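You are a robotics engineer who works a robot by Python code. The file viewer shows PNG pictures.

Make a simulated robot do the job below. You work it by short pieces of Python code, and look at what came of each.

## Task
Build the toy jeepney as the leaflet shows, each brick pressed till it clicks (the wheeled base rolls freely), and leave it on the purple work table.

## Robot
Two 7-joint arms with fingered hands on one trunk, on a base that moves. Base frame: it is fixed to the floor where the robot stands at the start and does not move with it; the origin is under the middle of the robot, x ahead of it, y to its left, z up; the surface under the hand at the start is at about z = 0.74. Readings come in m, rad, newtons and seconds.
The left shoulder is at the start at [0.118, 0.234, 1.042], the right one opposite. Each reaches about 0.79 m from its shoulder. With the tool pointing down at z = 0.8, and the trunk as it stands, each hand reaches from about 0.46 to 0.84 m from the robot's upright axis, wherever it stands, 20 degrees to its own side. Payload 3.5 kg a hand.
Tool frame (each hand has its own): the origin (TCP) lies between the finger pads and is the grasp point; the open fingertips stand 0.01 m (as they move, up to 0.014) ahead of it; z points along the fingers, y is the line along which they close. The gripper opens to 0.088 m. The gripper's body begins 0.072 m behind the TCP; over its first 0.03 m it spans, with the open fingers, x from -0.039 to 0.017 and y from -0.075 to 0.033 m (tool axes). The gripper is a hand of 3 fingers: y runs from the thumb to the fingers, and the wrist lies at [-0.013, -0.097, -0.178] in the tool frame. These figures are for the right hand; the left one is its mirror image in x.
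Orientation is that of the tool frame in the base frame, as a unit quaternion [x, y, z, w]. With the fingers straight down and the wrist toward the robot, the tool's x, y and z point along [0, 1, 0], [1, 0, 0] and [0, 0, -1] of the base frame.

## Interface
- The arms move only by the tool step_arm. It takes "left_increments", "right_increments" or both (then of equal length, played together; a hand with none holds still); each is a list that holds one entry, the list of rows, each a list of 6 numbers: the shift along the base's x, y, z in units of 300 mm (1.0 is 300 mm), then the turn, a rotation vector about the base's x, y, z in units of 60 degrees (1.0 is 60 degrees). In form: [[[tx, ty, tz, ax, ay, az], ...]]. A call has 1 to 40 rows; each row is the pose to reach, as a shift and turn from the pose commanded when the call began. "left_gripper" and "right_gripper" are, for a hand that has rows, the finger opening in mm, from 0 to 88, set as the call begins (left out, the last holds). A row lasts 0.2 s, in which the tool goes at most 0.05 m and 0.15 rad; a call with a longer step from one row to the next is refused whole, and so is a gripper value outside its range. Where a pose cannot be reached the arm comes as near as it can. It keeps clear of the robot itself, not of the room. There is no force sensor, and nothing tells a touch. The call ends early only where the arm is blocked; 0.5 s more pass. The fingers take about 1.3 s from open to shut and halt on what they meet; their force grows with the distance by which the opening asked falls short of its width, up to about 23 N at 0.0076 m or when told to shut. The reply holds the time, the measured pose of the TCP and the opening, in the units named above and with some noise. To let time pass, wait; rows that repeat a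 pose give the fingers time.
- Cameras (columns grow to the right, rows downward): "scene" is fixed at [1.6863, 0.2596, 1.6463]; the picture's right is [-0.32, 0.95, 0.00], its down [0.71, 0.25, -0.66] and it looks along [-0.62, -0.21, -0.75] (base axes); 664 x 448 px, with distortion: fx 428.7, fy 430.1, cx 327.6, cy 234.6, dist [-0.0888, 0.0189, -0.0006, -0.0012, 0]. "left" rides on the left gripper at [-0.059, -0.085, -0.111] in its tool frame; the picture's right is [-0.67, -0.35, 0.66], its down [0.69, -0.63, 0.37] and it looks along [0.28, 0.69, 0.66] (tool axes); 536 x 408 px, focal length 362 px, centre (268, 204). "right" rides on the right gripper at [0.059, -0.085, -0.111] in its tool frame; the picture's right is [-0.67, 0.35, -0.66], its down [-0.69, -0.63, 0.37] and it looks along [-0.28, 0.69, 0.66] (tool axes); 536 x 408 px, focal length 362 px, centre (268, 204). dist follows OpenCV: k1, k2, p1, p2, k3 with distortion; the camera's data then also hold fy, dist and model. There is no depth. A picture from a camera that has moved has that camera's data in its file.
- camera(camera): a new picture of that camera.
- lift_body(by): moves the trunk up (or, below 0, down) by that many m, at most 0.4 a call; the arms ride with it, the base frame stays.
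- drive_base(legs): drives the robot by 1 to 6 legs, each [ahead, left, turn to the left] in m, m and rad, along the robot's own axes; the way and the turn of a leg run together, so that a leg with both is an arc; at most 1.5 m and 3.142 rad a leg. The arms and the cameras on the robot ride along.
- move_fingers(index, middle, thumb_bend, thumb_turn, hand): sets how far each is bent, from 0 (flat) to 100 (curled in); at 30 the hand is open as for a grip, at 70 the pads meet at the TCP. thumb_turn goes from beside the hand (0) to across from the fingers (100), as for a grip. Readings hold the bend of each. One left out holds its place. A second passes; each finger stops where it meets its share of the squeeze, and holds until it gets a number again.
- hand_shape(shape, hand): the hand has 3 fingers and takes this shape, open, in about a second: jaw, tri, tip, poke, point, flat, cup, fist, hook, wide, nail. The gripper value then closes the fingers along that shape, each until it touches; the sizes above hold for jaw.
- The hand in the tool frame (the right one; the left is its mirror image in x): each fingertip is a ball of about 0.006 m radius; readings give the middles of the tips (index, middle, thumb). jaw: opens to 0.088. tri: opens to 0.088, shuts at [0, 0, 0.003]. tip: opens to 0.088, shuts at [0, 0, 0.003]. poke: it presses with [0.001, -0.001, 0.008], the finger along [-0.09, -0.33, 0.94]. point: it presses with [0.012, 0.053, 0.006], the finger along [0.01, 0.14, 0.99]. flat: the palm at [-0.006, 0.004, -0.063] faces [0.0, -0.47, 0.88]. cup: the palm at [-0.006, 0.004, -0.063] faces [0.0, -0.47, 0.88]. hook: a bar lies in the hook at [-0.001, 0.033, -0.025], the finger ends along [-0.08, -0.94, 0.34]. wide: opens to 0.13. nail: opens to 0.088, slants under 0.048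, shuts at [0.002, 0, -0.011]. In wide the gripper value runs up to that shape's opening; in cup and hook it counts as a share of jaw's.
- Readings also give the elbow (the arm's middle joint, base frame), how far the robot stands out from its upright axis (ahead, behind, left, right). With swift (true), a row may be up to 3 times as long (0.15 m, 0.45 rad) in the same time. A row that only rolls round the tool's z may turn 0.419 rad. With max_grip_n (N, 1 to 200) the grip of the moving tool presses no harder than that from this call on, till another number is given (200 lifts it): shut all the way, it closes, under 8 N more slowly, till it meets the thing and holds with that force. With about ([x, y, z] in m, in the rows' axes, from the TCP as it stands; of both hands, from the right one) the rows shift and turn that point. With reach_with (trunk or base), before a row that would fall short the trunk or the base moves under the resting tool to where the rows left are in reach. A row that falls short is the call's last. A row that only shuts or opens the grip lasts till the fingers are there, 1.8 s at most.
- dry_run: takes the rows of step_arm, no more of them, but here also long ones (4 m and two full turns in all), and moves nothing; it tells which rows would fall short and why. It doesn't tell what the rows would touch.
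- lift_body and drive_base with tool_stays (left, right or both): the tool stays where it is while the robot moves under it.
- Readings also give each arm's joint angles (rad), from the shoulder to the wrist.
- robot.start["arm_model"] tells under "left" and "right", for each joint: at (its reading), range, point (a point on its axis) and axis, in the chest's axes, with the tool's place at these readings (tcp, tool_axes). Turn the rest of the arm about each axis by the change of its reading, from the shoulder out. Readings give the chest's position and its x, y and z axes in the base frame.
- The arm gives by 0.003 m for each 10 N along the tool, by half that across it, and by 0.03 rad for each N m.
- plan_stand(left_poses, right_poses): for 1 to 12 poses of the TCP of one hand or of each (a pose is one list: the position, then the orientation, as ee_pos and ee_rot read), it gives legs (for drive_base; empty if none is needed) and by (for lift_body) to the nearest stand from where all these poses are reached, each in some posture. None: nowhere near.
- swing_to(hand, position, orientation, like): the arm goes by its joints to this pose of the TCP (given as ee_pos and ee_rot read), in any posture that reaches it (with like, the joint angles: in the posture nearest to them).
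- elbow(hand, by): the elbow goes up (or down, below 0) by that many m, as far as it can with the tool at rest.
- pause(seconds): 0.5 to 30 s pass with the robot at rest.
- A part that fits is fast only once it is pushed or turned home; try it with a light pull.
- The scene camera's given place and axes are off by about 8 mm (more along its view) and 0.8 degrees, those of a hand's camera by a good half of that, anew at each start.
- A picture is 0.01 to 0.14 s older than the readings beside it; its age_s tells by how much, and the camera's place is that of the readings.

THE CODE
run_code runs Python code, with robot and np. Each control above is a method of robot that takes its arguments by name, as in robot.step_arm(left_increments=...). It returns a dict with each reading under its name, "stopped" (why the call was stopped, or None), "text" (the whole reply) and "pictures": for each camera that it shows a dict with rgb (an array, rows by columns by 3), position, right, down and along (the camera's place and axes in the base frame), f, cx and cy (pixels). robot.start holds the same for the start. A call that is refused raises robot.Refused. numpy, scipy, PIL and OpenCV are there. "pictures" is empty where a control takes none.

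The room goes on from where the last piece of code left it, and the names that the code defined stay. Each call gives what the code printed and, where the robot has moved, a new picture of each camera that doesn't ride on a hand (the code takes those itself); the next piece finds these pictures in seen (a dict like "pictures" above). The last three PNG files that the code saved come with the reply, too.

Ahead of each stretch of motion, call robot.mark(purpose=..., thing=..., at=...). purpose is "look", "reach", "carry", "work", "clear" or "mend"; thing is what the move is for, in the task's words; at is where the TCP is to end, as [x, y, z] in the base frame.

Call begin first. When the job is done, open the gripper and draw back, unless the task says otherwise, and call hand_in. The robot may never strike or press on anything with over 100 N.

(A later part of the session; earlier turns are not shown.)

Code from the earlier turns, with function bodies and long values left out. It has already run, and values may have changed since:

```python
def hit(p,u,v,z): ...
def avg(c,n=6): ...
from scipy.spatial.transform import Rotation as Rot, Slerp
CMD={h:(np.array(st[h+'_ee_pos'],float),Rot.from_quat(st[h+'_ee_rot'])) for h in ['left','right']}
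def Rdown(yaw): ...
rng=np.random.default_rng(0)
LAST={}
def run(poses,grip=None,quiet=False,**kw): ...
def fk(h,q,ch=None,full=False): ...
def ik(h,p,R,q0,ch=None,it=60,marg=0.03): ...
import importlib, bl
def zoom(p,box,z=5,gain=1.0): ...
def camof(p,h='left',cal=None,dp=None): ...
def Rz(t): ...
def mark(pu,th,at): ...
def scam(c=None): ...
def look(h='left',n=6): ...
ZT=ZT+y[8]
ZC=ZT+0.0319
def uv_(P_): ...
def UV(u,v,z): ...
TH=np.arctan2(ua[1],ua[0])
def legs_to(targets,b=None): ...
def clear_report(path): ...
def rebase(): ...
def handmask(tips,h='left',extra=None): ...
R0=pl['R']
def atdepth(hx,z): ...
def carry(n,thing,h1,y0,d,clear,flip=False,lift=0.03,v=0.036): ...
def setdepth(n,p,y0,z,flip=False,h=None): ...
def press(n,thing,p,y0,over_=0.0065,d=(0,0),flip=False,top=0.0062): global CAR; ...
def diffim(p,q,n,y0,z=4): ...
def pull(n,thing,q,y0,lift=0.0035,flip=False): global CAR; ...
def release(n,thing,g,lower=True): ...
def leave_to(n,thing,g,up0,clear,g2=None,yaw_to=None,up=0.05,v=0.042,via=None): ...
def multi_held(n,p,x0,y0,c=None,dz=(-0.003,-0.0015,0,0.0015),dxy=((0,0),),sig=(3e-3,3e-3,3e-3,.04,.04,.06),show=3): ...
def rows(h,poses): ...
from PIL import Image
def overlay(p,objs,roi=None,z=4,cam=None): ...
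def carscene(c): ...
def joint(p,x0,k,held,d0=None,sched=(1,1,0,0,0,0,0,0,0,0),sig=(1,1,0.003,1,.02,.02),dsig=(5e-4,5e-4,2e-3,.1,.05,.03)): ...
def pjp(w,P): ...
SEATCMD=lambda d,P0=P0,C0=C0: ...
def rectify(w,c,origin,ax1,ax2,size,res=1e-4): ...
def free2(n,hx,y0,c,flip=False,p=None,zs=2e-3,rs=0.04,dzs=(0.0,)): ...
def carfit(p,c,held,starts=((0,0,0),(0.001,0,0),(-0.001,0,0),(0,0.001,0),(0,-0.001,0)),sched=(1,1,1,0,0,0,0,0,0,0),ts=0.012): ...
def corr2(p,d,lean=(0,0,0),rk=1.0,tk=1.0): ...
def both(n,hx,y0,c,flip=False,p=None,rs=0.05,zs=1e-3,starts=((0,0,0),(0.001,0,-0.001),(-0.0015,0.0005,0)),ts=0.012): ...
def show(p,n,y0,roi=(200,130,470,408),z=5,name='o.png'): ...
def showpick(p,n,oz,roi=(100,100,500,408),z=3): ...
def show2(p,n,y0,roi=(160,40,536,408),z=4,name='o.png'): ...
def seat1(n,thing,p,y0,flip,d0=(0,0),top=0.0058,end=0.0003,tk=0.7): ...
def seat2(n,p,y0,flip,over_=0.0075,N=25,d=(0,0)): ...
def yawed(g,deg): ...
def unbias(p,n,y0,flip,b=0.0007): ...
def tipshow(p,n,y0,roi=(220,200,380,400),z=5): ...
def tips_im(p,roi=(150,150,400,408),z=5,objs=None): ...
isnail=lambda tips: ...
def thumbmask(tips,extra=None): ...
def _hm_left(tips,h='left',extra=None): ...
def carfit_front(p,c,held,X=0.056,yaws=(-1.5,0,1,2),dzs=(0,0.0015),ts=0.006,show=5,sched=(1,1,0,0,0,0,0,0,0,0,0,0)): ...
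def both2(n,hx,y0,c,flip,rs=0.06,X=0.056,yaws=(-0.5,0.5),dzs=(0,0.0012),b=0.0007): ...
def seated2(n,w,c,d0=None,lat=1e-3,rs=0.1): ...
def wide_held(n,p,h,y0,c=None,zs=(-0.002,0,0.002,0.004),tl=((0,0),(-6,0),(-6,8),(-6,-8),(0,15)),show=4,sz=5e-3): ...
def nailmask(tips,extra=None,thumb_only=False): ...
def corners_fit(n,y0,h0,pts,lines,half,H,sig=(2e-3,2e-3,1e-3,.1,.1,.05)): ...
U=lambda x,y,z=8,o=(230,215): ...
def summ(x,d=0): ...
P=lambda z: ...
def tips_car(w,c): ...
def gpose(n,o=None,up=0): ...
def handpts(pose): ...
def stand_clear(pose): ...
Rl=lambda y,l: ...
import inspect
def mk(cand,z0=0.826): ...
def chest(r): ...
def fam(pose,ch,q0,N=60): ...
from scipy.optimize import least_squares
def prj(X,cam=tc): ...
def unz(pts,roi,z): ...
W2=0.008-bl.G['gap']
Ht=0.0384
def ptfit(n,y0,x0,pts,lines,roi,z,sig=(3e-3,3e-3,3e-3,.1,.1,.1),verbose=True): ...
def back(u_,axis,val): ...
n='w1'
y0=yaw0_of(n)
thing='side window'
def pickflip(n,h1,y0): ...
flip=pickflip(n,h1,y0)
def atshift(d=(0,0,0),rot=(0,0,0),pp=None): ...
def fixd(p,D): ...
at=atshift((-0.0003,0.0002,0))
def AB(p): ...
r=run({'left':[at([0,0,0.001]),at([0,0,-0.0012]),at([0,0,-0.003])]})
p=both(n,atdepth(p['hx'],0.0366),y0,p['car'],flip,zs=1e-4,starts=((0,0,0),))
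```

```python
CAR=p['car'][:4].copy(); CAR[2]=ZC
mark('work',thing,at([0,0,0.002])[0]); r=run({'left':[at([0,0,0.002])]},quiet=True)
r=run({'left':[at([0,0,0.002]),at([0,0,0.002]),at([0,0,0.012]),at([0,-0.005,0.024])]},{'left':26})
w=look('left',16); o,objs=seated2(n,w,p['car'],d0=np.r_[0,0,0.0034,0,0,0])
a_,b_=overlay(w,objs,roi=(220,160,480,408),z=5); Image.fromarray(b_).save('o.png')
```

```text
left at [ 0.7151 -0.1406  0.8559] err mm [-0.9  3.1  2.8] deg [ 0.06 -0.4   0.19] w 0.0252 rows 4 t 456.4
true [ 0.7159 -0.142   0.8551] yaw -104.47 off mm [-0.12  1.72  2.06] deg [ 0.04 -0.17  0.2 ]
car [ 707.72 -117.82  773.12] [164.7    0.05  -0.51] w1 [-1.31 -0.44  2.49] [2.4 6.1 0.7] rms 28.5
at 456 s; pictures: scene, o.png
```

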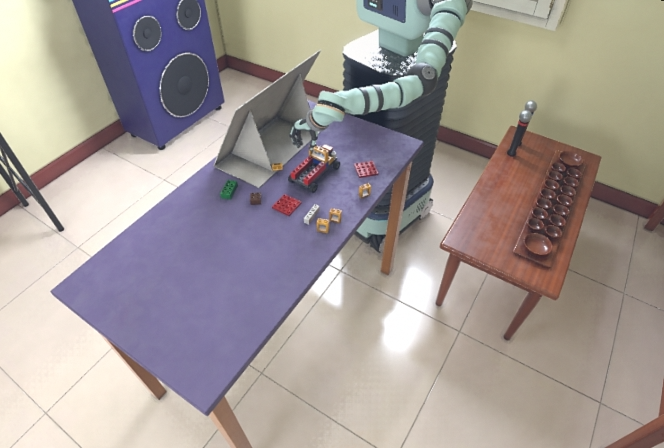

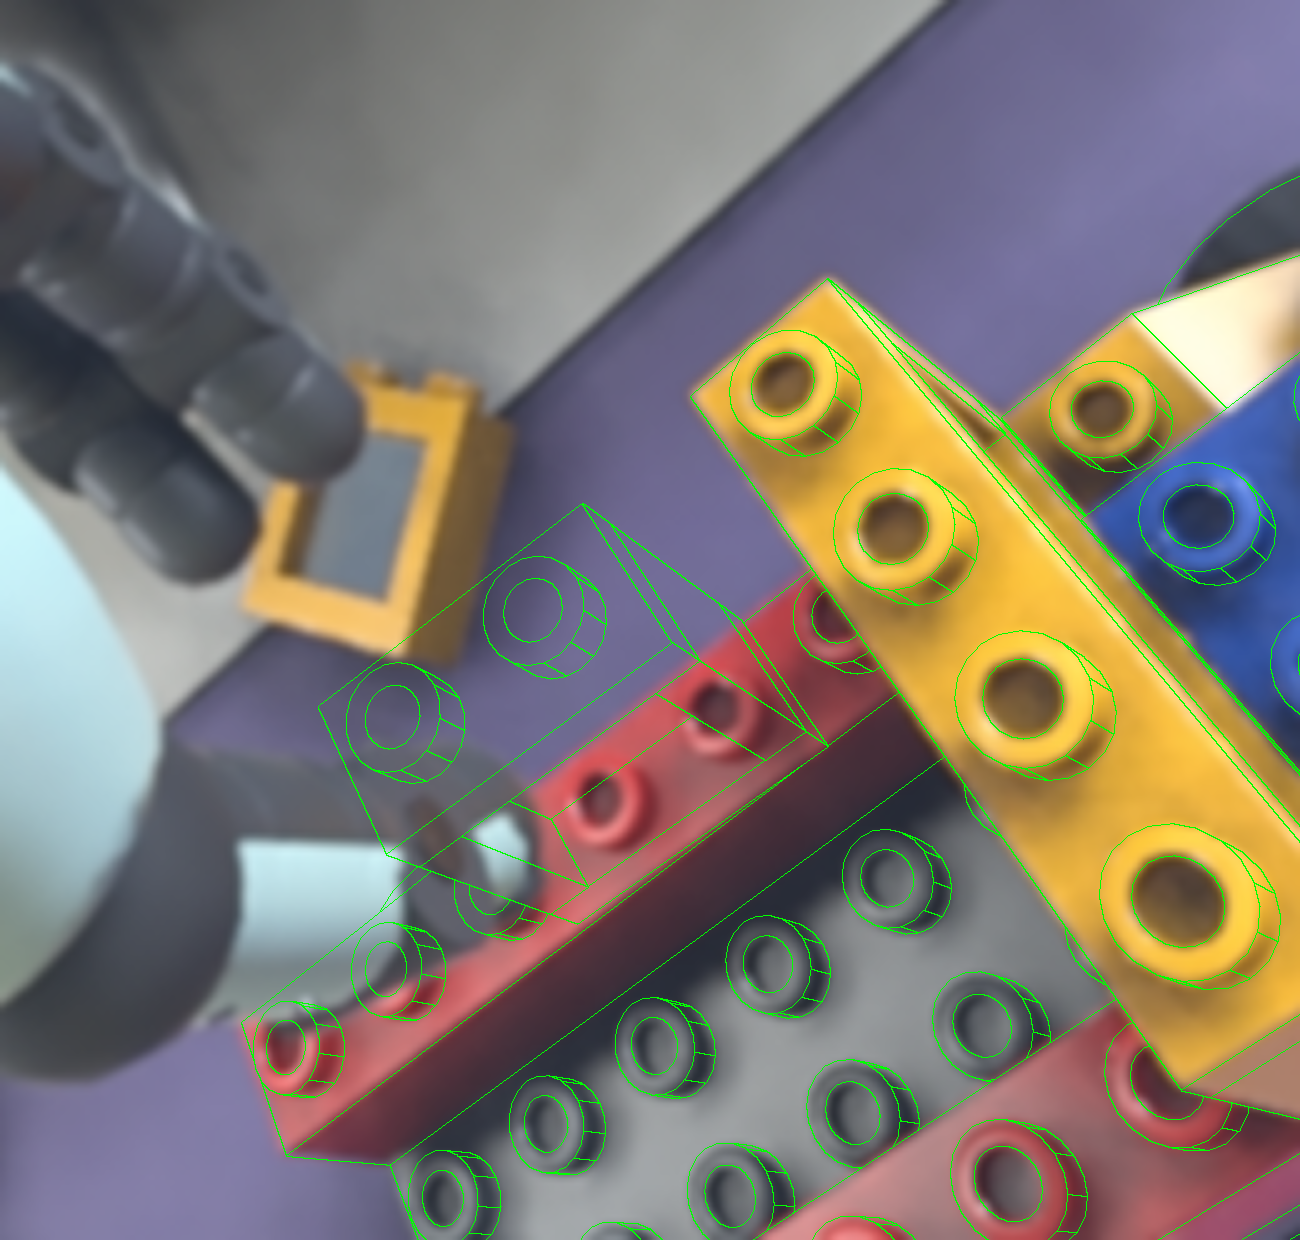

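```python
import linecache
ks=[k for k in linecache.cache if k.startswith('code')]; print(len(ks))
ks.sort(key=lambda k:int(k[4:]))
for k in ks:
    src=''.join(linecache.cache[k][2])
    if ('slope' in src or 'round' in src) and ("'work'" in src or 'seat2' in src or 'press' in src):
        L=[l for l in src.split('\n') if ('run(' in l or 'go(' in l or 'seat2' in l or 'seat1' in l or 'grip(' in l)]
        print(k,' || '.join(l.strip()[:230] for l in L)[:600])
```

```text
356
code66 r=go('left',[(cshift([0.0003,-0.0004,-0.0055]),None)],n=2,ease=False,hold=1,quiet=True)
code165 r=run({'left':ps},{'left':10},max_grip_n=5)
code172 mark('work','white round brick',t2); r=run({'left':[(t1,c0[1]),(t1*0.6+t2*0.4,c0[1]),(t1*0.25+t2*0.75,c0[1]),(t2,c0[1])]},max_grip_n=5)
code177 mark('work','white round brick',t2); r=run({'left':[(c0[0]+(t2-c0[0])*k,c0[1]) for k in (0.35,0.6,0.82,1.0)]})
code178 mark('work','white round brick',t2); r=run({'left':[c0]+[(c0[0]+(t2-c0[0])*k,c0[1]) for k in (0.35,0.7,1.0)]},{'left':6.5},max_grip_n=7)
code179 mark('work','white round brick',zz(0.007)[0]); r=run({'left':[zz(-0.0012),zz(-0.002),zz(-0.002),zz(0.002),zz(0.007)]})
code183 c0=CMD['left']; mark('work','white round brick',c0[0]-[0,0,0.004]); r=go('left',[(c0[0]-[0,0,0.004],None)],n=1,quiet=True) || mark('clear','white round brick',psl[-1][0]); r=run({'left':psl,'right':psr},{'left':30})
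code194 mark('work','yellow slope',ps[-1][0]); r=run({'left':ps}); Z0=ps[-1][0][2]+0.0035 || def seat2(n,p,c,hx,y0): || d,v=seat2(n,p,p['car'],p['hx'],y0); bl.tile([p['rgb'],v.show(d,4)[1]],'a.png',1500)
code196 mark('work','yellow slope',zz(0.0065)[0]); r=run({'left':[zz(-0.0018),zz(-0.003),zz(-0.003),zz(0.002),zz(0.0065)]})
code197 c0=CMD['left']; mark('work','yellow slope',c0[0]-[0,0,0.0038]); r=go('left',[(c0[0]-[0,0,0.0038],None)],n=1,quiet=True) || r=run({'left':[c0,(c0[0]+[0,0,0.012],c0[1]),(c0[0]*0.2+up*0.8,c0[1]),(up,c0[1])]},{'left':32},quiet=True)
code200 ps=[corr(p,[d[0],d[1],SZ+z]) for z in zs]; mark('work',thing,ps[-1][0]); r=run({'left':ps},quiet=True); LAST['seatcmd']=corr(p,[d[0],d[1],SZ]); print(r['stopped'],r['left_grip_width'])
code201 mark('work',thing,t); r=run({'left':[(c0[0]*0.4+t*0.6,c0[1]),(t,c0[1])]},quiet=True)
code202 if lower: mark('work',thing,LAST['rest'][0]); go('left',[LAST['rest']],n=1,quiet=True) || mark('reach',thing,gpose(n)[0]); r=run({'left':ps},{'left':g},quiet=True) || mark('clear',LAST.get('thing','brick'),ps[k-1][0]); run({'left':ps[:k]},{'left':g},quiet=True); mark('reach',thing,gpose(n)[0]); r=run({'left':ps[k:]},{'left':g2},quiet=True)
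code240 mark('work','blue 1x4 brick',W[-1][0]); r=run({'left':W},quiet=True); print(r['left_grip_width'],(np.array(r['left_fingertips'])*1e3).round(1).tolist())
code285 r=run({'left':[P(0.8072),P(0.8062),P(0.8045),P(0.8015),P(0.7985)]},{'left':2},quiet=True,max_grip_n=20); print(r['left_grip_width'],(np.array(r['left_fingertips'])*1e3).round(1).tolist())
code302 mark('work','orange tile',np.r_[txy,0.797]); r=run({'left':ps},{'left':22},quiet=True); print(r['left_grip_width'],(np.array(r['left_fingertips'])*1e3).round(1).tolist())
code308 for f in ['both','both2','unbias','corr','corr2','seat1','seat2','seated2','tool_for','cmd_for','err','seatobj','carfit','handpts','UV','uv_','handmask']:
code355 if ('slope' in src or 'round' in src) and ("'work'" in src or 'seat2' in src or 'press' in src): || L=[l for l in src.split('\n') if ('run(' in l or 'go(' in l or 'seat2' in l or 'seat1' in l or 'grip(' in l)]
at 456 s; pictures: none, as the robot has not moved
```

```python
S=avg('scene',10); Image.fromarray(zoom(S,(205,80,355,200),9,1.1)).save('s.png')
w=look('left',16); roi=(240,200,360,320); Image.fromarray(zoom(w,roi,9,1.1)).save('a.png'); Image.fromarray(zoom(w,(0,0,536,408),2,1.3)).save('o.png')
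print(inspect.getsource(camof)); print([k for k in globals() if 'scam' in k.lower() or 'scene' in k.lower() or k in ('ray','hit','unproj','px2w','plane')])
```

```text
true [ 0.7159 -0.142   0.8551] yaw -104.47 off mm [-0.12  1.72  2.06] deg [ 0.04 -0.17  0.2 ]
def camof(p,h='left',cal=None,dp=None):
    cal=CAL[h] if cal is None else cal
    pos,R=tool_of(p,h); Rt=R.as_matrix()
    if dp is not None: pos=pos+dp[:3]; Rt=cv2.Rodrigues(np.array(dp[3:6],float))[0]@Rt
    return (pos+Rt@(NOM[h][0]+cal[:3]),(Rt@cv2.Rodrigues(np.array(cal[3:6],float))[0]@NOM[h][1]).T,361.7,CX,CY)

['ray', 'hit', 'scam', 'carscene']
at 456 s; pictures: s.png, a.png, o.png
```

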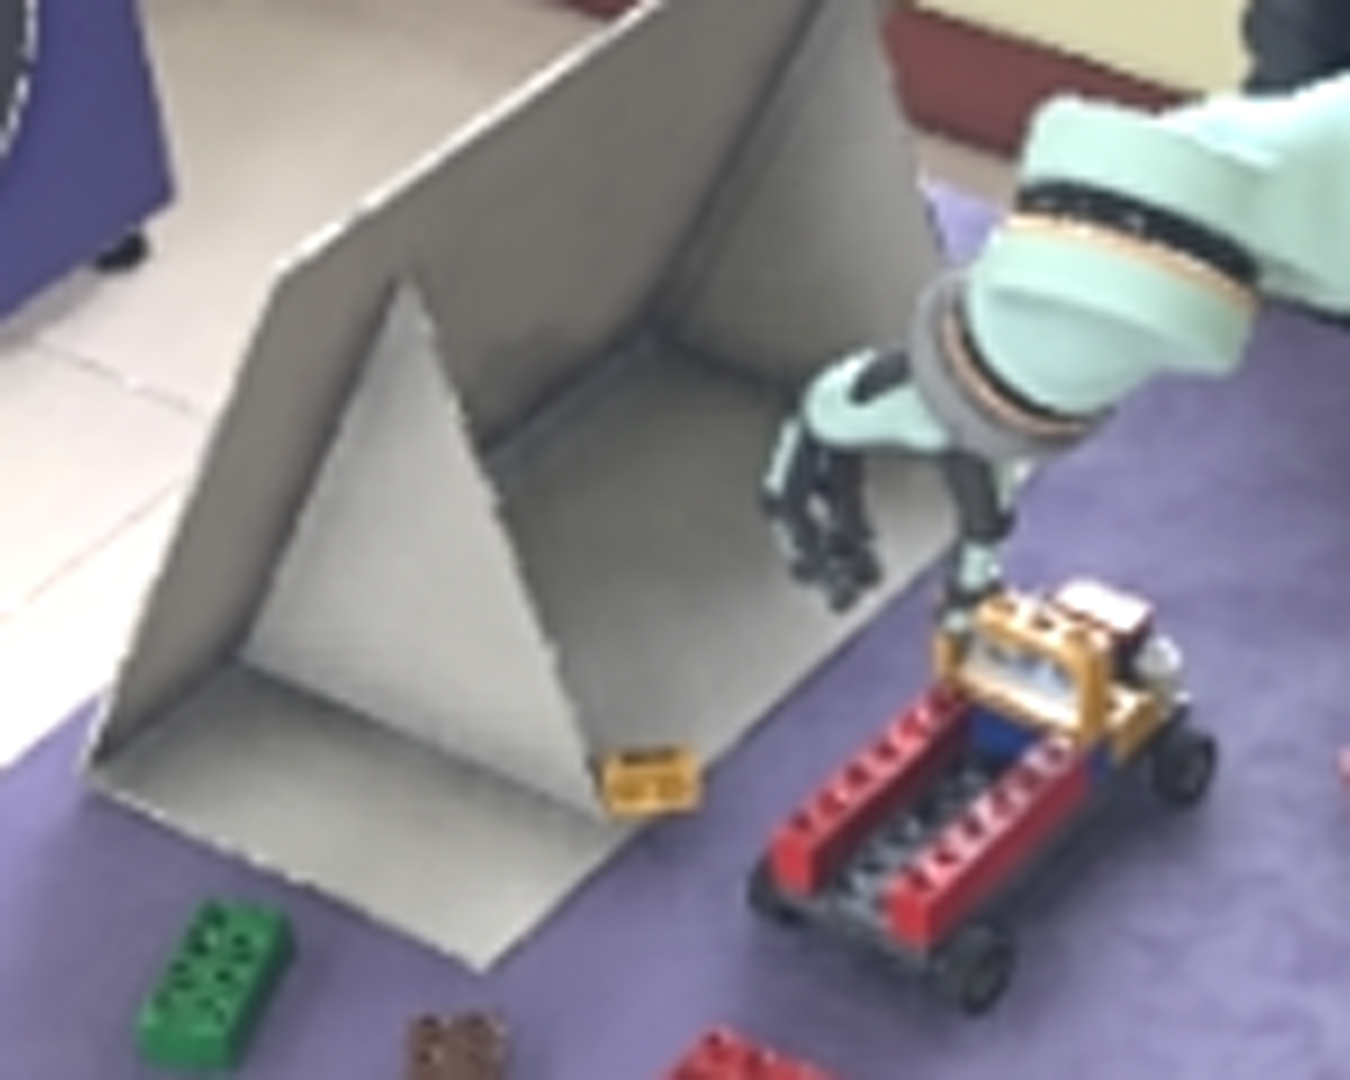

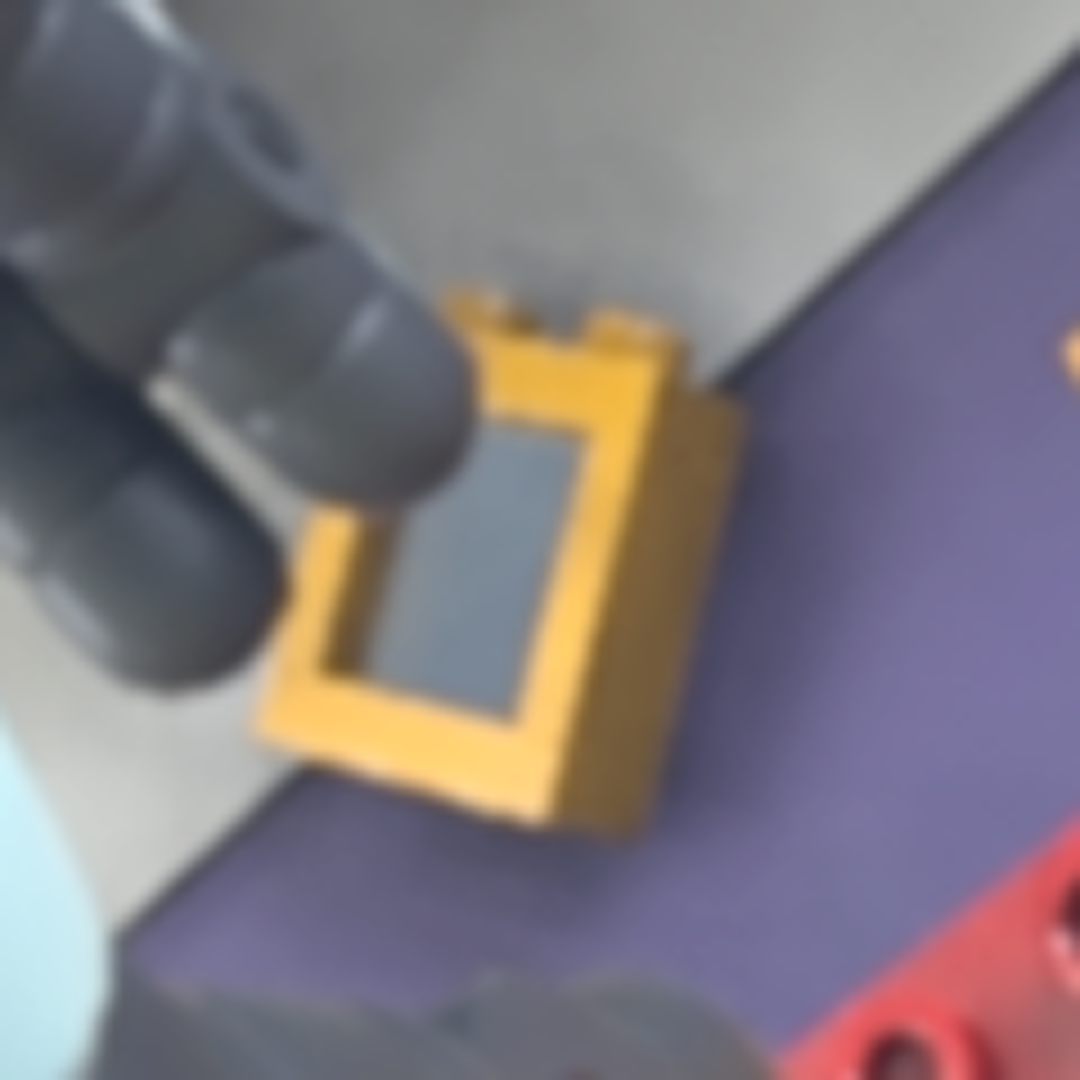

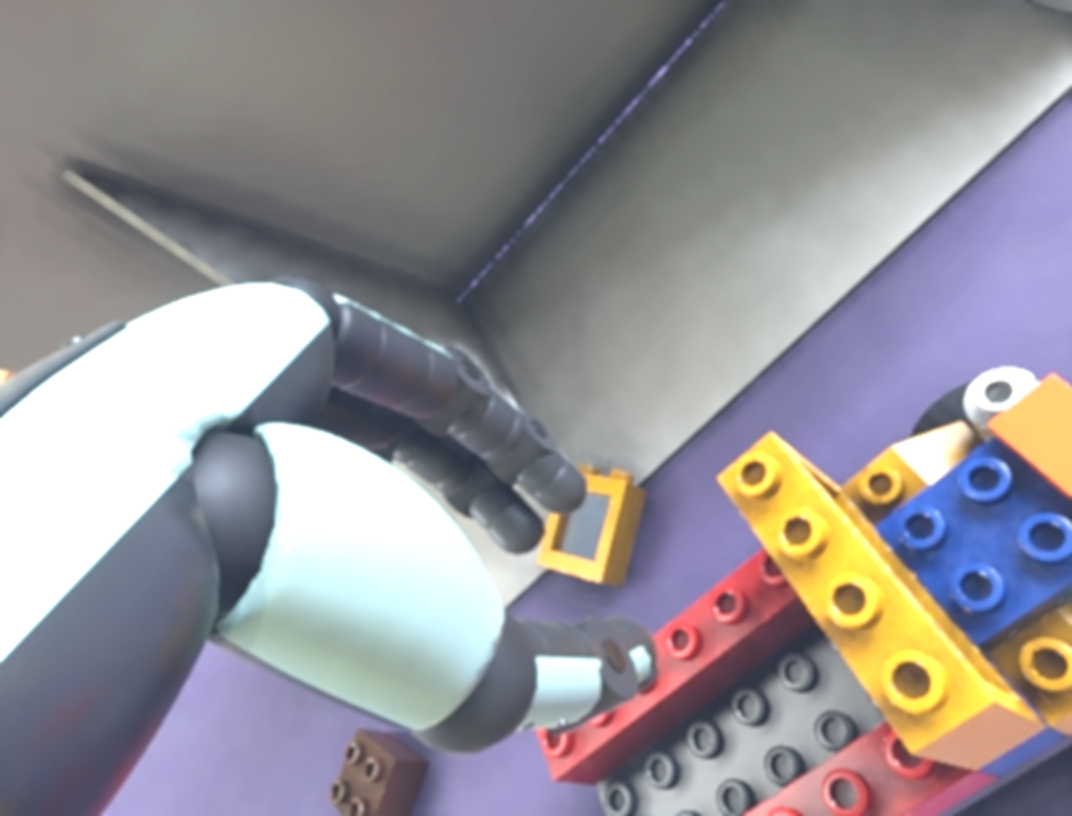

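```python
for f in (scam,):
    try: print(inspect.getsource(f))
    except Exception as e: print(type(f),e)
print(type(hit)); 
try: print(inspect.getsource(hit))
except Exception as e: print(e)
cam=camof(w)
def backz(u_,z,cam=cam):
    d=cam[1].T@np.array([(u_[0]-cam[3])/cam[2],(u_[1]-cam[4])/cam[2],1]); return cam[0]+d*(z-cam[0][2])/d[2]
for u_ in [(255,737),(550,826),(668,350)]: print(uv_(backz(unz(u_,roi,9),ZT+0.001+0.0175)))
for u_ in [(640,840),(748,402)]: print(uv_(backz(unz(u_,roi,9),ZT+0.001+0.0015)))
print('base edge',[uv_(backz(unz(u_,roi,9),ZT+0.002)) for u_ in [(1080,45),(740,375),(125,935)]])
print('gusset foot',[uv_(backz(np.array(u_)/2,ZT+0.003)) for u_ in [(458,302),(500,372),(540,435)]])
L1=0.0159
def wfit(w,x0,pts,roi,z):
    cam=camof(w)
    def res(x):
        R_=Rot.from_rotvec(x[3:]).as_matrix()@R0; return np.r_[np.concatenate([(prj(x[:3]+R_@np.array(X),cam)[0]-unz(u_,roi,z))/0.4 for X,u_ in pts]),x[3:5]/0.06,(x[2]-x0[2])/0.002]
    s_=least_squares(res,x0,x_scale=[1e-3]*3+[.02]*3); print(s_.fun.round(1)); return s_.x,Rot.from_rotvec(s_.x[3:]).as_matrix()@R0
A_=backz(unz((255,737),roi,9),ZT+0.0185); B_=backz(unz((550,826),roi,9),ZT+0.0185); C_=backz(unz((668,350),roi,9),ZT+0.0185)
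zc_=(C_-B_)/np.linalg.norm(C_-B_); yc_=np.array([0,0,1.]); xc_=np.cross(yc_,zc_); R0=np.c_[xc_,yc_,zc_]; sgn=np.sign((B_-A_)@xc_); print(sgn)
pts=[((-sgn*L1,W2,0),(255,737)),((sgn*L1,W2,0),(550,828)),((sgn*L1,W2,Ht),(668,350)),((sgn*L1,-W2,0),(640,841)),((sgn*L1,-W2,Ht),(750,402)),((sgn*0.0111,W2,0.0063),(515,722)),((-sgn*0.0111,W2,0.0063),(320,670)),((sgn*0.0111,W2,0.0326),(590,433))]
x_,Rw1=wfit(w,np.r_[(A_+B_)/2-[0,0,W2],0,0,0],pts,roi,9); Pw1=x_[:3]
print(uv_(Pw1),'centre',uv_(Pw1+Rw1@[0,0,0.0192]),'up dir',uv_(Rw1[:,2]),'len dir',uv_(Rw1[:,0]),'normal',uv_(Rw1[:,1]))
a_,b_=overlay(w,[('w1','win2',Pw1,Rw1)],roi=roi,z=7); Image.fromarray(b_).save('o.png')
```

```text
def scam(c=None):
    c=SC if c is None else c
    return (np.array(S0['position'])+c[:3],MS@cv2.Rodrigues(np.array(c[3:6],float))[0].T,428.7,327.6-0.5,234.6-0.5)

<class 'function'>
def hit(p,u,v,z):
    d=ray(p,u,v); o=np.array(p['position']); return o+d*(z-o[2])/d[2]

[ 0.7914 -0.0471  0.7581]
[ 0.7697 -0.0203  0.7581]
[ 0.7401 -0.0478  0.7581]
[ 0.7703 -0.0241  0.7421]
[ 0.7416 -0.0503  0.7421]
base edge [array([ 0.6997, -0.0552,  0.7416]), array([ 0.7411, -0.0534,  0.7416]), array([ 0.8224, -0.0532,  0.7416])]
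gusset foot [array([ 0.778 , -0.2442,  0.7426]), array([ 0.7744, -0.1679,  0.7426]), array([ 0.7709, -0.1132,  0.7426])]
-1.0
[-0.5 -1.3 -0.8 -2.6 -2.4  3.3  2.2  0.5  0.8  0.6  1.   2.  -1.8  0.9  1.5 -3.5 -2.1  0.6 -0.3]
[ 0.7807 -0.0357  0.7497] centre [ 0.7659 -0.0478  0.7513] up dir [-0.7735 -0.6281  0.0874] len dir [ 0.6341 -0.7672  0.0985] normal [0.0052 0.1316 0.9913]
at 456 s; pictures: o.png
```

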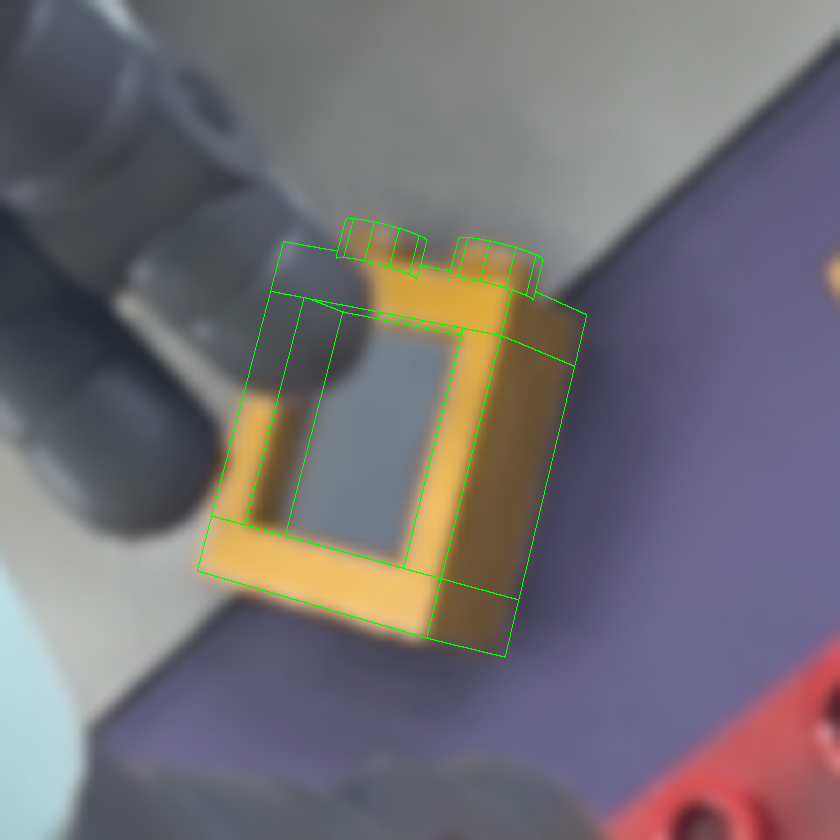

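```python
print(TH)
sc=scam()
def sback(u_,z):
    import cv2
    K_=np.array([[428.7,0,327.1],[0,430.1,234.1],[0,0,1]]); xy=cv2.undistortPoints(np.array([[u_]],float),K_,np.array([-0.0888,0.0189,-0.0006,-0.0012,0]))[0,0]
    d=sc[1].T@np.r_[xy,1]; return sc[0]+d*(z-sc[0][2])/d[2]
sroi=(205,80,355,200)
for u_ in [(605,820),(240,665),(483,972),(85,775)]: print(uv_(sback(unz(u_,sroi,9),ZT+0.003)))
THd=np.degrees(TH) if abs(TH)<1 else TH
Ru=lambda y: Rdown(y+THd)
need={'A':(UV(0.766,-0.048,0.752),Ru(-141)),'w3':(UV(0.847,0.2197,0.779),Ru(14)),'w4':(UV(0.898,0.2107,0.779),Ru(20)),'w4L':(UV(0.898,0.2107,0.772),Ru(-70)),'w2L':(UV(0.7106,0.2376,0.772),Ru(-34)),'plb':(UV(0.875,0.065,0.745),Ru(1)),'white':(UV(0.872,0.154,0.755),Ru(5)),'green':(UV(0.922,-0.119,0.755),Ru(-69)),'brown':(UV(0.909,-0.024,0.755),Ru(-51)),'rear':(UV(0.782,0.034,0.82),Ru(0)),'roof':(UV(0.766,0.058,0.835),Ru(-90)),'pla':(UV(0.607,0.184,0.745),Ru(-44))}
pl=lambda ks:[list(need[k][0])+list(need[k][1].as_quat()) for k in ks]
for ks in (['A'],['A','w3','w4','plb','white','rear','roof','pla'],list(need)):
    r_=robot.plan_stand(left_poses=pl(ks)); print(ks,r_['text'][:300] if isinstance(r_,dict) else r_)
```

```text
-0.24643356025745292
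[ 0.7765 -0.0661  0.7426]
[ 0.7799 -0.2375  0.7426]
[ 0.8621 -0.0524  0.7426]
[ 0.8584 -0.243   0.7426]
['A'] legs: [[0.075, -0.075, 0.0], [0.0, 0.0, -0.262]]
by: -0.2
['A', 'w3', 'w4', 'plb', 'white', 'rear', 'roof', 'pla'] legs: [[0.075, -0.075, 0.0]]
by: -0.2
['A', 'w3', 'w4', 'w4L', 'w2L', 'plb', 'white', 'green', 'brown', 'rear', 'roof', 'pla'] legs: [[0.075, -0.075, 0.0], [0.0, 0.0, -0.262]]
by: -0.2
at 456 s; pictures: scene
```

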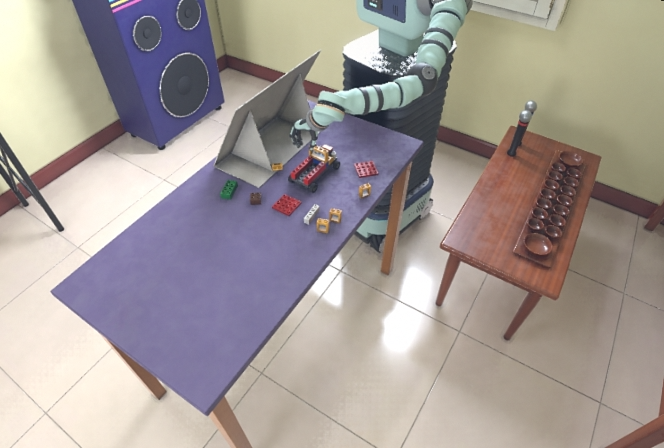

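```python
def chest_for(u,v,hd,dz):
    # dz: lift relative to the low state (0 = chest at 1.042, 0.11 = now)
    k=dz/0.11; ahead=0.055+(0.009-0.055)*k; z=1.0424+0.12*k; pit=np.radians(16.1+(7.2-16.1)*k); ya=TH+np.radians(hd)
    R_=Rz(ya)@Rot.from_euler('y',pit).as_matrix(); return UV(u,v,z)+Rz(ya)@[ahead,0,0],R_
print(chest_for(0.102,0.024,-13.1,0.11),chest(LAST['r']))
qn=np.array(LAST['r']['left_joint angles'])
def reachtab(st,keys=None):
    ch=chest_for(*st); out=[]
    for k in keys or need:
        best=None
        for i in range(8):
            qq,e=ik('left',need[k][0],need[k][1],qn+(rng.normal(0,0.4,7) if i else 0),ch)
            if best is None or e<best[1]-2e-4: best=(qq,e)
            if e<5e-4: break
        qq,e=best; out.append('%s %s'%(k,('j4 %.2f ez %.2f'%(qq[3],fk('left',qq,ch,True)[2][3][2])) if e<1e-3 else 'SHORT %.0f'%(e*1e3)))
    print(st,'|'.join(out)); clear_report(np.array([[st[0],st[1],np.radians(st[2])]]))
for st in [(0.102,0.024,-13.1,0),(0.14,0.0,-13,0),(0.14,-0.02,-26,0),(0.135,-0.03,-35,0),(0.135,-0.03,-35,0.05),(0.12,-0.02,-45,0)]: reachtab(st)
```

```text
(array([ 0.1128, -0.0057,  1.1624]), array([[ 0.8822,  0.4574,  0.1115],
       [-0.4538,  0.8893, -0.0573],
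       [-0.1253,  0.    ,  0.9921]])) (array([ 0.1137, -0.0053,  1.1628]), array([[ 0.8819,  0.4582,  0.1112],
       [-0.4545,  0.8889, -0.058 ],
       [-0.1254,  0.0006,  0.9921]]))
(0.102, 0.024, -13.1, 0) A SHORT 61|w3 j4 1.34 ez 0.93|w4 j4 0.96 ez 0.95|w4L SHORT 34|w2L j4 1.86 ez 0.96|plb j4 0.94 ez 0.93|white j4 1.13 ez 0.93|green SHORT 114|brown SHORT 36|rear j4 1.54 ez 0.93|roof j4 1.17 ez 0.95|pla j4 2.21 ez 0.94
legs 0.055 top edge 0.046 vmin 0.02 umin 0.1
(0.14, 0.0, -13, 0) A SHORT 2|w3 j4 1.55 ez 0.93|w4 j4 1.25 ez 0.93|w4L j4 0.19 ez 1.00|w2L j4 1.98 ez 0.98|plb j4 1.26 ez 0.90|white j4 1.38 ez 0.92|green SHORT 55|brown j4 0.47 ez 0.96|rear j4 1.76 ez 0.92|roof j4 1.43 ez 0.94|pla j4 2.32 ez 0.97
legs 0.052 top edge 0.011 vmin 0.0 umin 0.14
(0.14, -0.02, -26, 0) A j4 1.05 ez 0.92|w3 j4 1.72 ez 0.99|w4 j4 1.47 ez 0.96|w4L j4 0.76 ez 0.96|w2L j4 2.02 ez 1.03|plb j4 1.55 ez 0.92|white j4 1.60 ez 0.95|green j4 0.28 ez 0.98|brown j4 1.08 ez 0.93|rear j4 2.01 ez 0.96|roof j4 1.64 ez 0.97|pla j4 2.35 ez 1.04
legs 0.069 top edge -0.005 vmin -0.02 umin 0.14
(0.135, -0.03, -35, 0) A j4 1.24 ez 0.93|w3 j4 1.71 ez 1.09|w4 j4 1.52 ez 1.02|w4L j4 0.78 ez 0.98|w2L j4 2.01 ez 1.02|plb j4 1.66 ez 0.95|white j4 1.66 ez 1.00|green j4 0.80 ez 0.94|brown j4 1.23 ez 0.94|rear j4 2.11 ez 1.02|roof j4 1.69 ez 1.03|pla j4 2.34 ez 1.05
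legs 0.072 top edge -0.003 vmin -0.03 umin 0.14
(0.135, -0.03, -35, 0.05) A j4 0.98 ez 0.96|w3 j4 1.61 ez 1.04|w4 j4 1.37 ez 1.01|w4L j4 0.42 ez 1.01|w2L j4 1.89 ez 1.09|plb j4 1.47 ez 0.96|white j4 1.50 ez 0.99|green SHORT 4|brown j4 0.99 ez 0.97|rear j4 1.99 ez 1.00|roof j4 1.59 ez 1.03|pla j4 2.21 ez 1.08
legs 0.072 top edge -0.003 vmin -0.03 umin 0.14
(0.12, -0.02, -45, 0) A j4 1.29 ez 0.95|w3 j4 1.71 ez 1.03|w4 j4 1.48 ez 1.05|w4L j4 0.68 ez 0.99|w2L j4 1.97 ez 1.02|plb j4 1.66 ez 1.00|white j4 1.63 ez 1.05|green j4 0.90 ez 0.94|brown j4 1.26 ez 0.96|rear j4 2.10 ez 1.06|roof j4 1.67 ez 1.03|pla j4 2.30 ez 1.04
legs 0.084 top edge 0.006 vmin -0.02 umin 0.12
at 456 s; pictures: none, as the robot has not moved
```

```python
for nm,u_ in [('wall',(460,131)),('wall',(500,146)),('wall',(240,70)),('wall corner',(227,67)),('speaker foot',(161,147)),('speaker foot',(219,108))]:
    print(nm,uv_(sback(u_,0.0)))
Image.fromarray(zoom(S,(300,0,500,270),5,1.3)).save('s.png')
r=LAST['r']; print(uv_(np.array(r['right_elbow'])),uv_(np.array(r['right_ee_pos'])))
for st in [(0.10,-0.03,-45,0),(0.10,-0.03,-45,0.03),(0.105,-0.02,-38,0),(0.11,-0.02,-30,0),(0.105,-0.02,-55,0.03)]: reachtab(st)
```

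```text
wall [-0.849   0.1161  0.    ]
wall [-0.8405  0.3891  0.    ]
wall [-0.6896 -1.6316  0.    ]
wall corner [-0.6732 -1.754   0.    ]
speaker foot [ 0.3244 -1.4111  0.    ]
speaker foot [-0.2007 -1.3985  0.    ]
[-0.0054 -0.4223  1.3552] [ 0.3662 -0.5191  1.2048]
(0.1, -0.03, -45, 0) A j4 1.17 ez 0.95|w3 j4 1.60 ez 1.03|w4 j4 1.36 ez 1.05|w4L SHORT 2|w2L j4 1.87 ez 1.02|plb j4 1.57 ez 1.00|white j4 1.52 ez 1.06|green j4 0.70 ez 0.95|brown j4 1.13 ez 0.96|rear j4 2.01 ez 1.07|roof j4 1.56 ez 1.04|pla j4 2.22 ez 1.04
legs 0.091 top edge 0.028 vmin -0.03 umin 0.1
(0.1, -0.03, -45, 0.03) A j4 1.03 ez 0.96|w3 j4 1.54 ez 1.06|w4 j4 1.30 ez 1.07|w4L SHORT 14|w2L j4 1.82 ez 1.06|plb j4 1.48 ez 0.99|white j4 1.46 ez 1.06|green j4 0.37 ez 0.99|brown j4 1.00 ez 0.97|rear j4 1.97 ez 1.10|roof j4 1.52 ez 1.07|pla j4 2.16 ez 1.08
legs 0.091 top edge 0.028 vmin -0.03 umin 0.1
(0.105, -0.02, -38, 0) A j4 1.08 ez 0.93|w3 j4 1.61 ez 1.08|w4 j4 1.39 ez 1.02|w4L j4 0.44 ez 0.98|w2L j4 1.92 ez 1.02|plb j4 1.54 ez 0.96|white j4 1.54 ez 1.01|green j4 0.47 ez 0.96|brown j4 1.07 ez 0.94|rear j4 2.01 ez 1.03|roof j4 1.58 ez 1.03|pla j4 2.27 ez 1.04
legs 0.101 top edge 0.019 vmin -0.02 umin 0.1
(0.11, -0.02, -30, 0) A j4 0.92 ez 0.93|w3 j4 1.61 ez 1.00|w4 j4 1.35 ez 0.97|w4L j4 0.38 ez 0.98|w2L j4 1.92 ez 1.03|plb j4 1.46 ez 0.93|white j4 1.50 ez 0.96|green SHORT 15|brown j4 0.94 ez 0.94|rear j4 1.95 ez 0.97|roof j4 1.54 ez 0.98|pla j4 2.27 ez 1.04
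legs 0.098 top edge 0.011 vmin -0.02 umin 0.11
(0.105, -0.02, -55, 0.03) A j4 1.18 ez 0.99|w3 j4 1.59 ez 1.04|w4 j4 1.35 ez 1.05|w4L SHORT 7|w2L j4 1.82 ez 1.06|plb j4 1.55 ez 1.04|white j4 1.51 ez 1.04|green j4 0.75 ez 0.98|brown j4 1.13 ez 1.01|rear j4 2.04 ez 1.08|roof j4 1.59 ez 1.03|pla j4 2.16 ez 1.03
legs 0.075 top edge 0.018 vmin -0.02 umin 0.1
at 456 s; pictures: s.png
```

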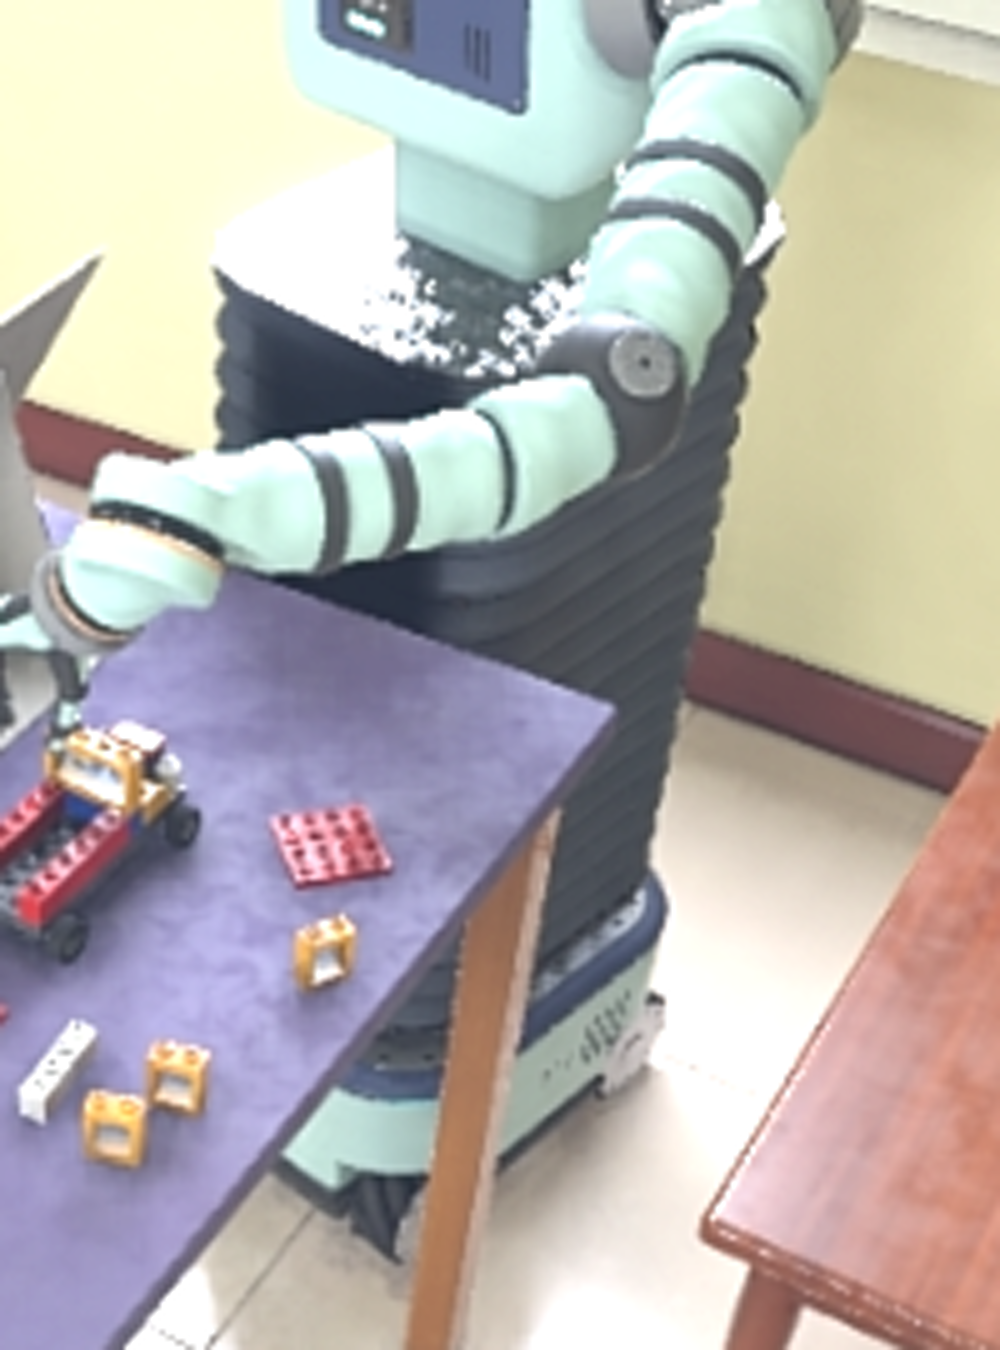

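```python
L,path=legs_to([(0.113,-0.03,-45)]); print(L); clear_report(path); reachtab((0.113,-0.03,-45,0.02))
mark('mend','side window',CMD['left'][0])
r=robot.drive_base(legs=L,tool_stays='left'); LAST['r']=r; print(r['stopped'],r['robot x, y, heading'],r['left_elbow'],r['left_joint angles'],r['left_ee_pos'])
```

```text
[[0.03682589944027697, -0.04208838363022097, -0.5568317236549013]]
legs 0.055 top edge 0.004 vmin -0.03 umin 0.1
(0.113, -0.03, -45, 0.02) A j4 1.17 ez 0.96|w3 j4 1.62 ez 1.05|w4 j4 1.39 ez 1.06|w4L j4 0.36 ez 1.00|w2L j4 1.88 ez 1.05|plb j4 1.57 ez 1.00|white j4 1.54 ez 1.07|green j4 0.72 ez 0.96|brown j4 1.14 ez 0.97|rear j4 2.04 ez 1.09|roof j4 1.60 ez 1.06|pla j4 2.22 ez 1.06
legs 0.081 top edge 0.018 vmin -0.03 umin 0.11
None [0.1025, -0.0566, -1.035] [0.5814, 0.1818, 1.0792] [-0.129, 1.295, 0.098, 1.63, 2.182, -1.178, -0.679] [0.7154, -0.1411, 0.8556]
at 462 s; pictures: scene
```

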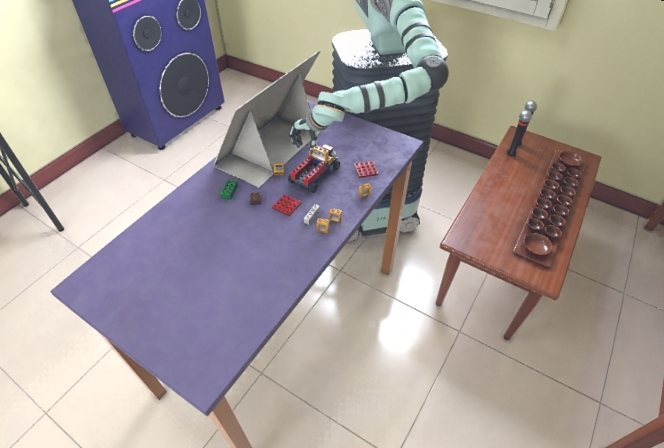

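```python
rebase()
S2=avg('scene',10); Image.fromarray(np.hstack([zoom(S,(240,130,340,200),8,1.1),zoom(S2,(240,130,340,200),8,1.1)])).save('s.png')
w=look('left',16); Image.fromarray(zoom(w,roi,9,1.1)).save('a.png')
```

```text
left [0.7307 0.035  0.8532] -104.4
right [ 0.0501 -0.63    1.2052] -79.2
true [ 0.717  -0.1443  0.8532] yaw -104.44 off mm [0. 0. 0.] deg [ 0.  0. -0.]
at 462 s; pictures: s.png, a.png
```

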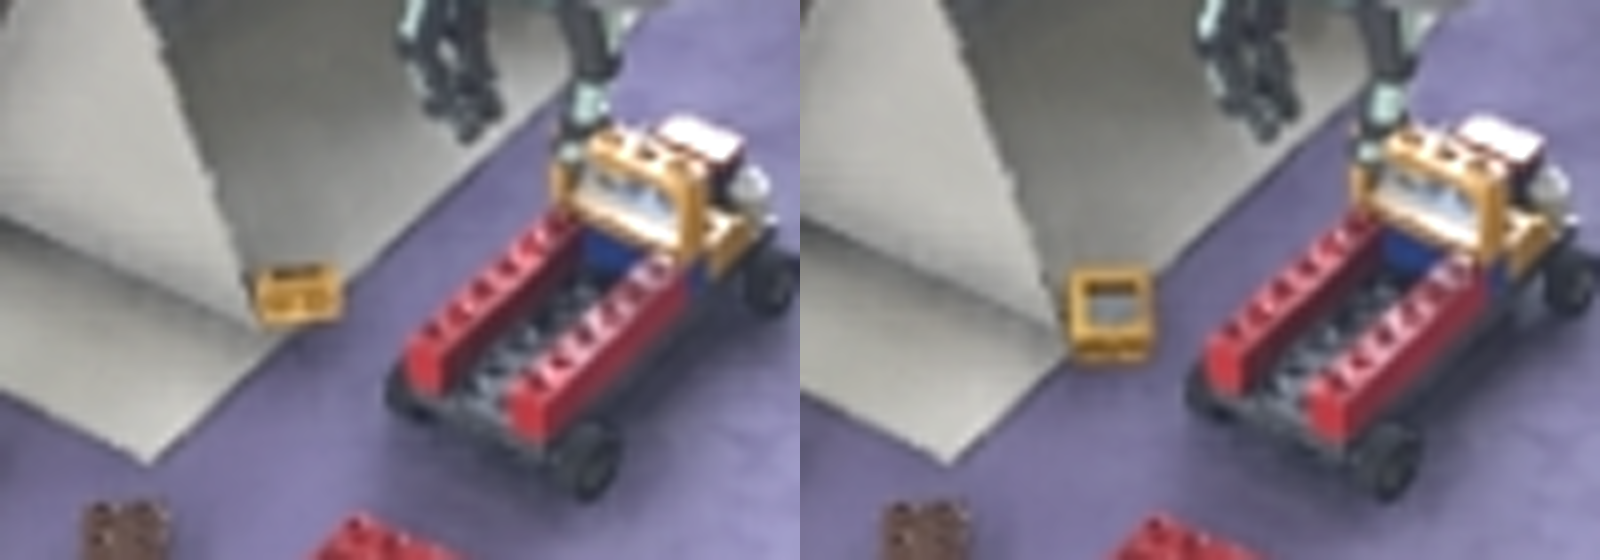

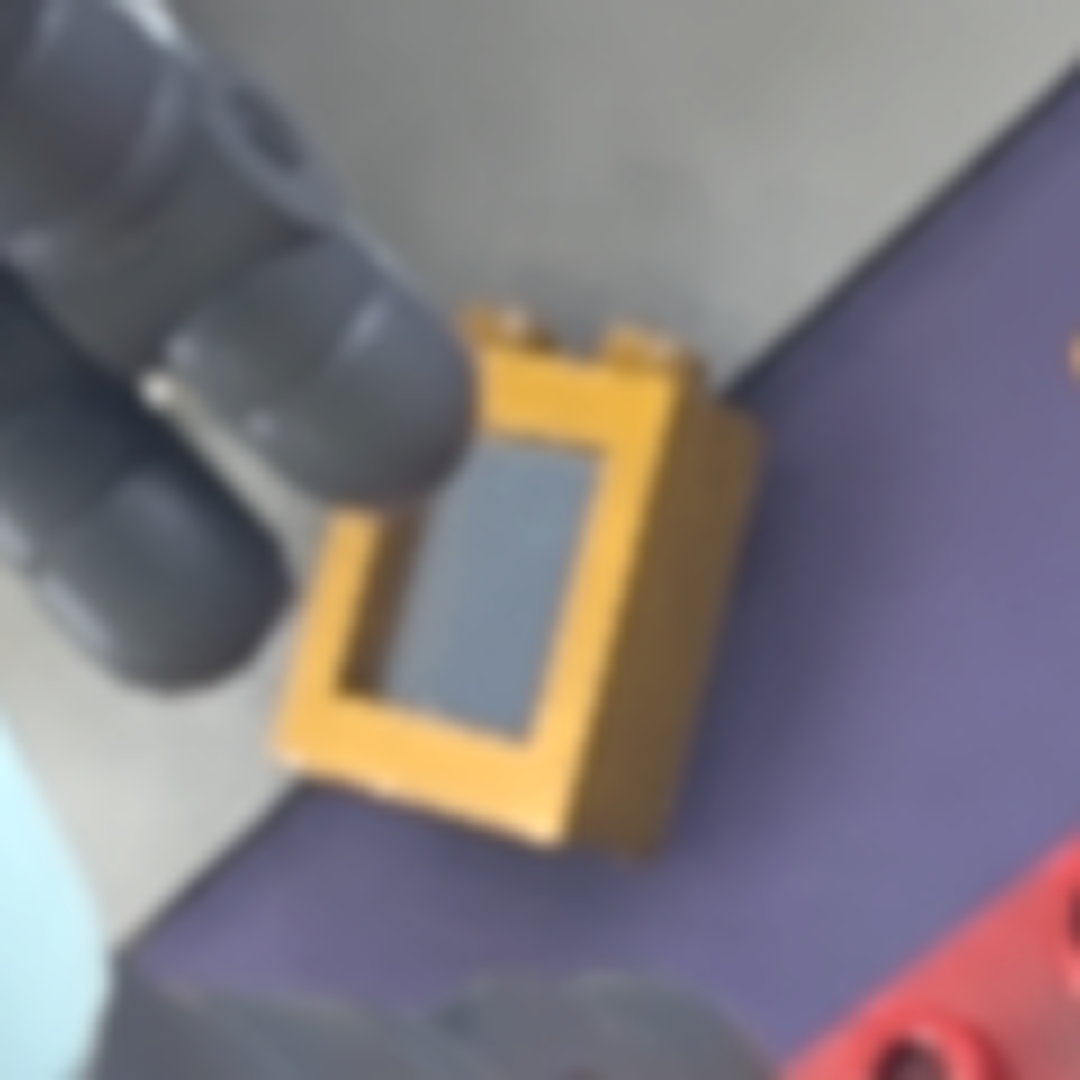

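```python
r=robot.lift_body(by=-0.09,tool_stays='left'); LAST['r']=r; print(r['stopped'],r['left_elbow'],r['left_joint angles'],r['left_ee_pos'],r['chest position']); rebase()
w=look('left',16); cam=camof(w)
m=handmask(w['tips'],'left',None)
def lyfit(w,P0,R0,sched=(2,2,1,1,0,0,0,0),sig=(0.01,0.01,0.002,0.08,0.08,0.2),mask=None):
    cam=camof(w); m=handmask(w['tips'],'left',w.get('xm')) if mask is None else mask
    f=lambda x:(cam,[('w1','win2',P0+x[:3],Rot.from_rotvec(x[3:]).as_matrix()@R0)])
    v=bl.View(w['rgb'],f,m,1.1); x,sd=bl.solve([v],np.zeros(6),[3e-4]*3+[0.01]*3,(np.zeros(6),np.array(sig)),sched); o_=f(x)[1][0]
    print('centre',uv_(o_[2]+o_[3]@[0,0,0.0192]),'up',uv_(o_[3][:,2]),'normal',uv_(o_[3][:,1]),'rms %.1f'%v.rms); return o_[2],o_[3]
Pw1,Rw1=lyfit(w,Pw1,Rw1)
a_,b_=overlay(w,[('w1','win2',Pw1,Rw1)],roi=roi,z=7); Image.fromarray(b_).save('o.png')
```

```text
None [0.5836, 0.1877, 1.04] [-0.442, 1.405, 0.621, 1.808, 2.358, -1.279, -0.548] [0.7151, -0.1409, 0.8564] [0.1271, -0.0924, 1.0691]
left [0.7307 0.036  0.8542] -104.5
right [ 0.0481 -0.629   1.1151] -79.1
true [ 0.7172 -0.1433  0.8542] yaw -104.50 off mm [-0.  0. -0.] deg [-0.  0.  0.]
centre [ 0.7679 -0.0468  0.7494] up [-0.7861 -0.6095  0.1052] normal [0.0256 0.1381 0.9901] rms 9.9
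at 464 s; pictures: scene, o.png
```

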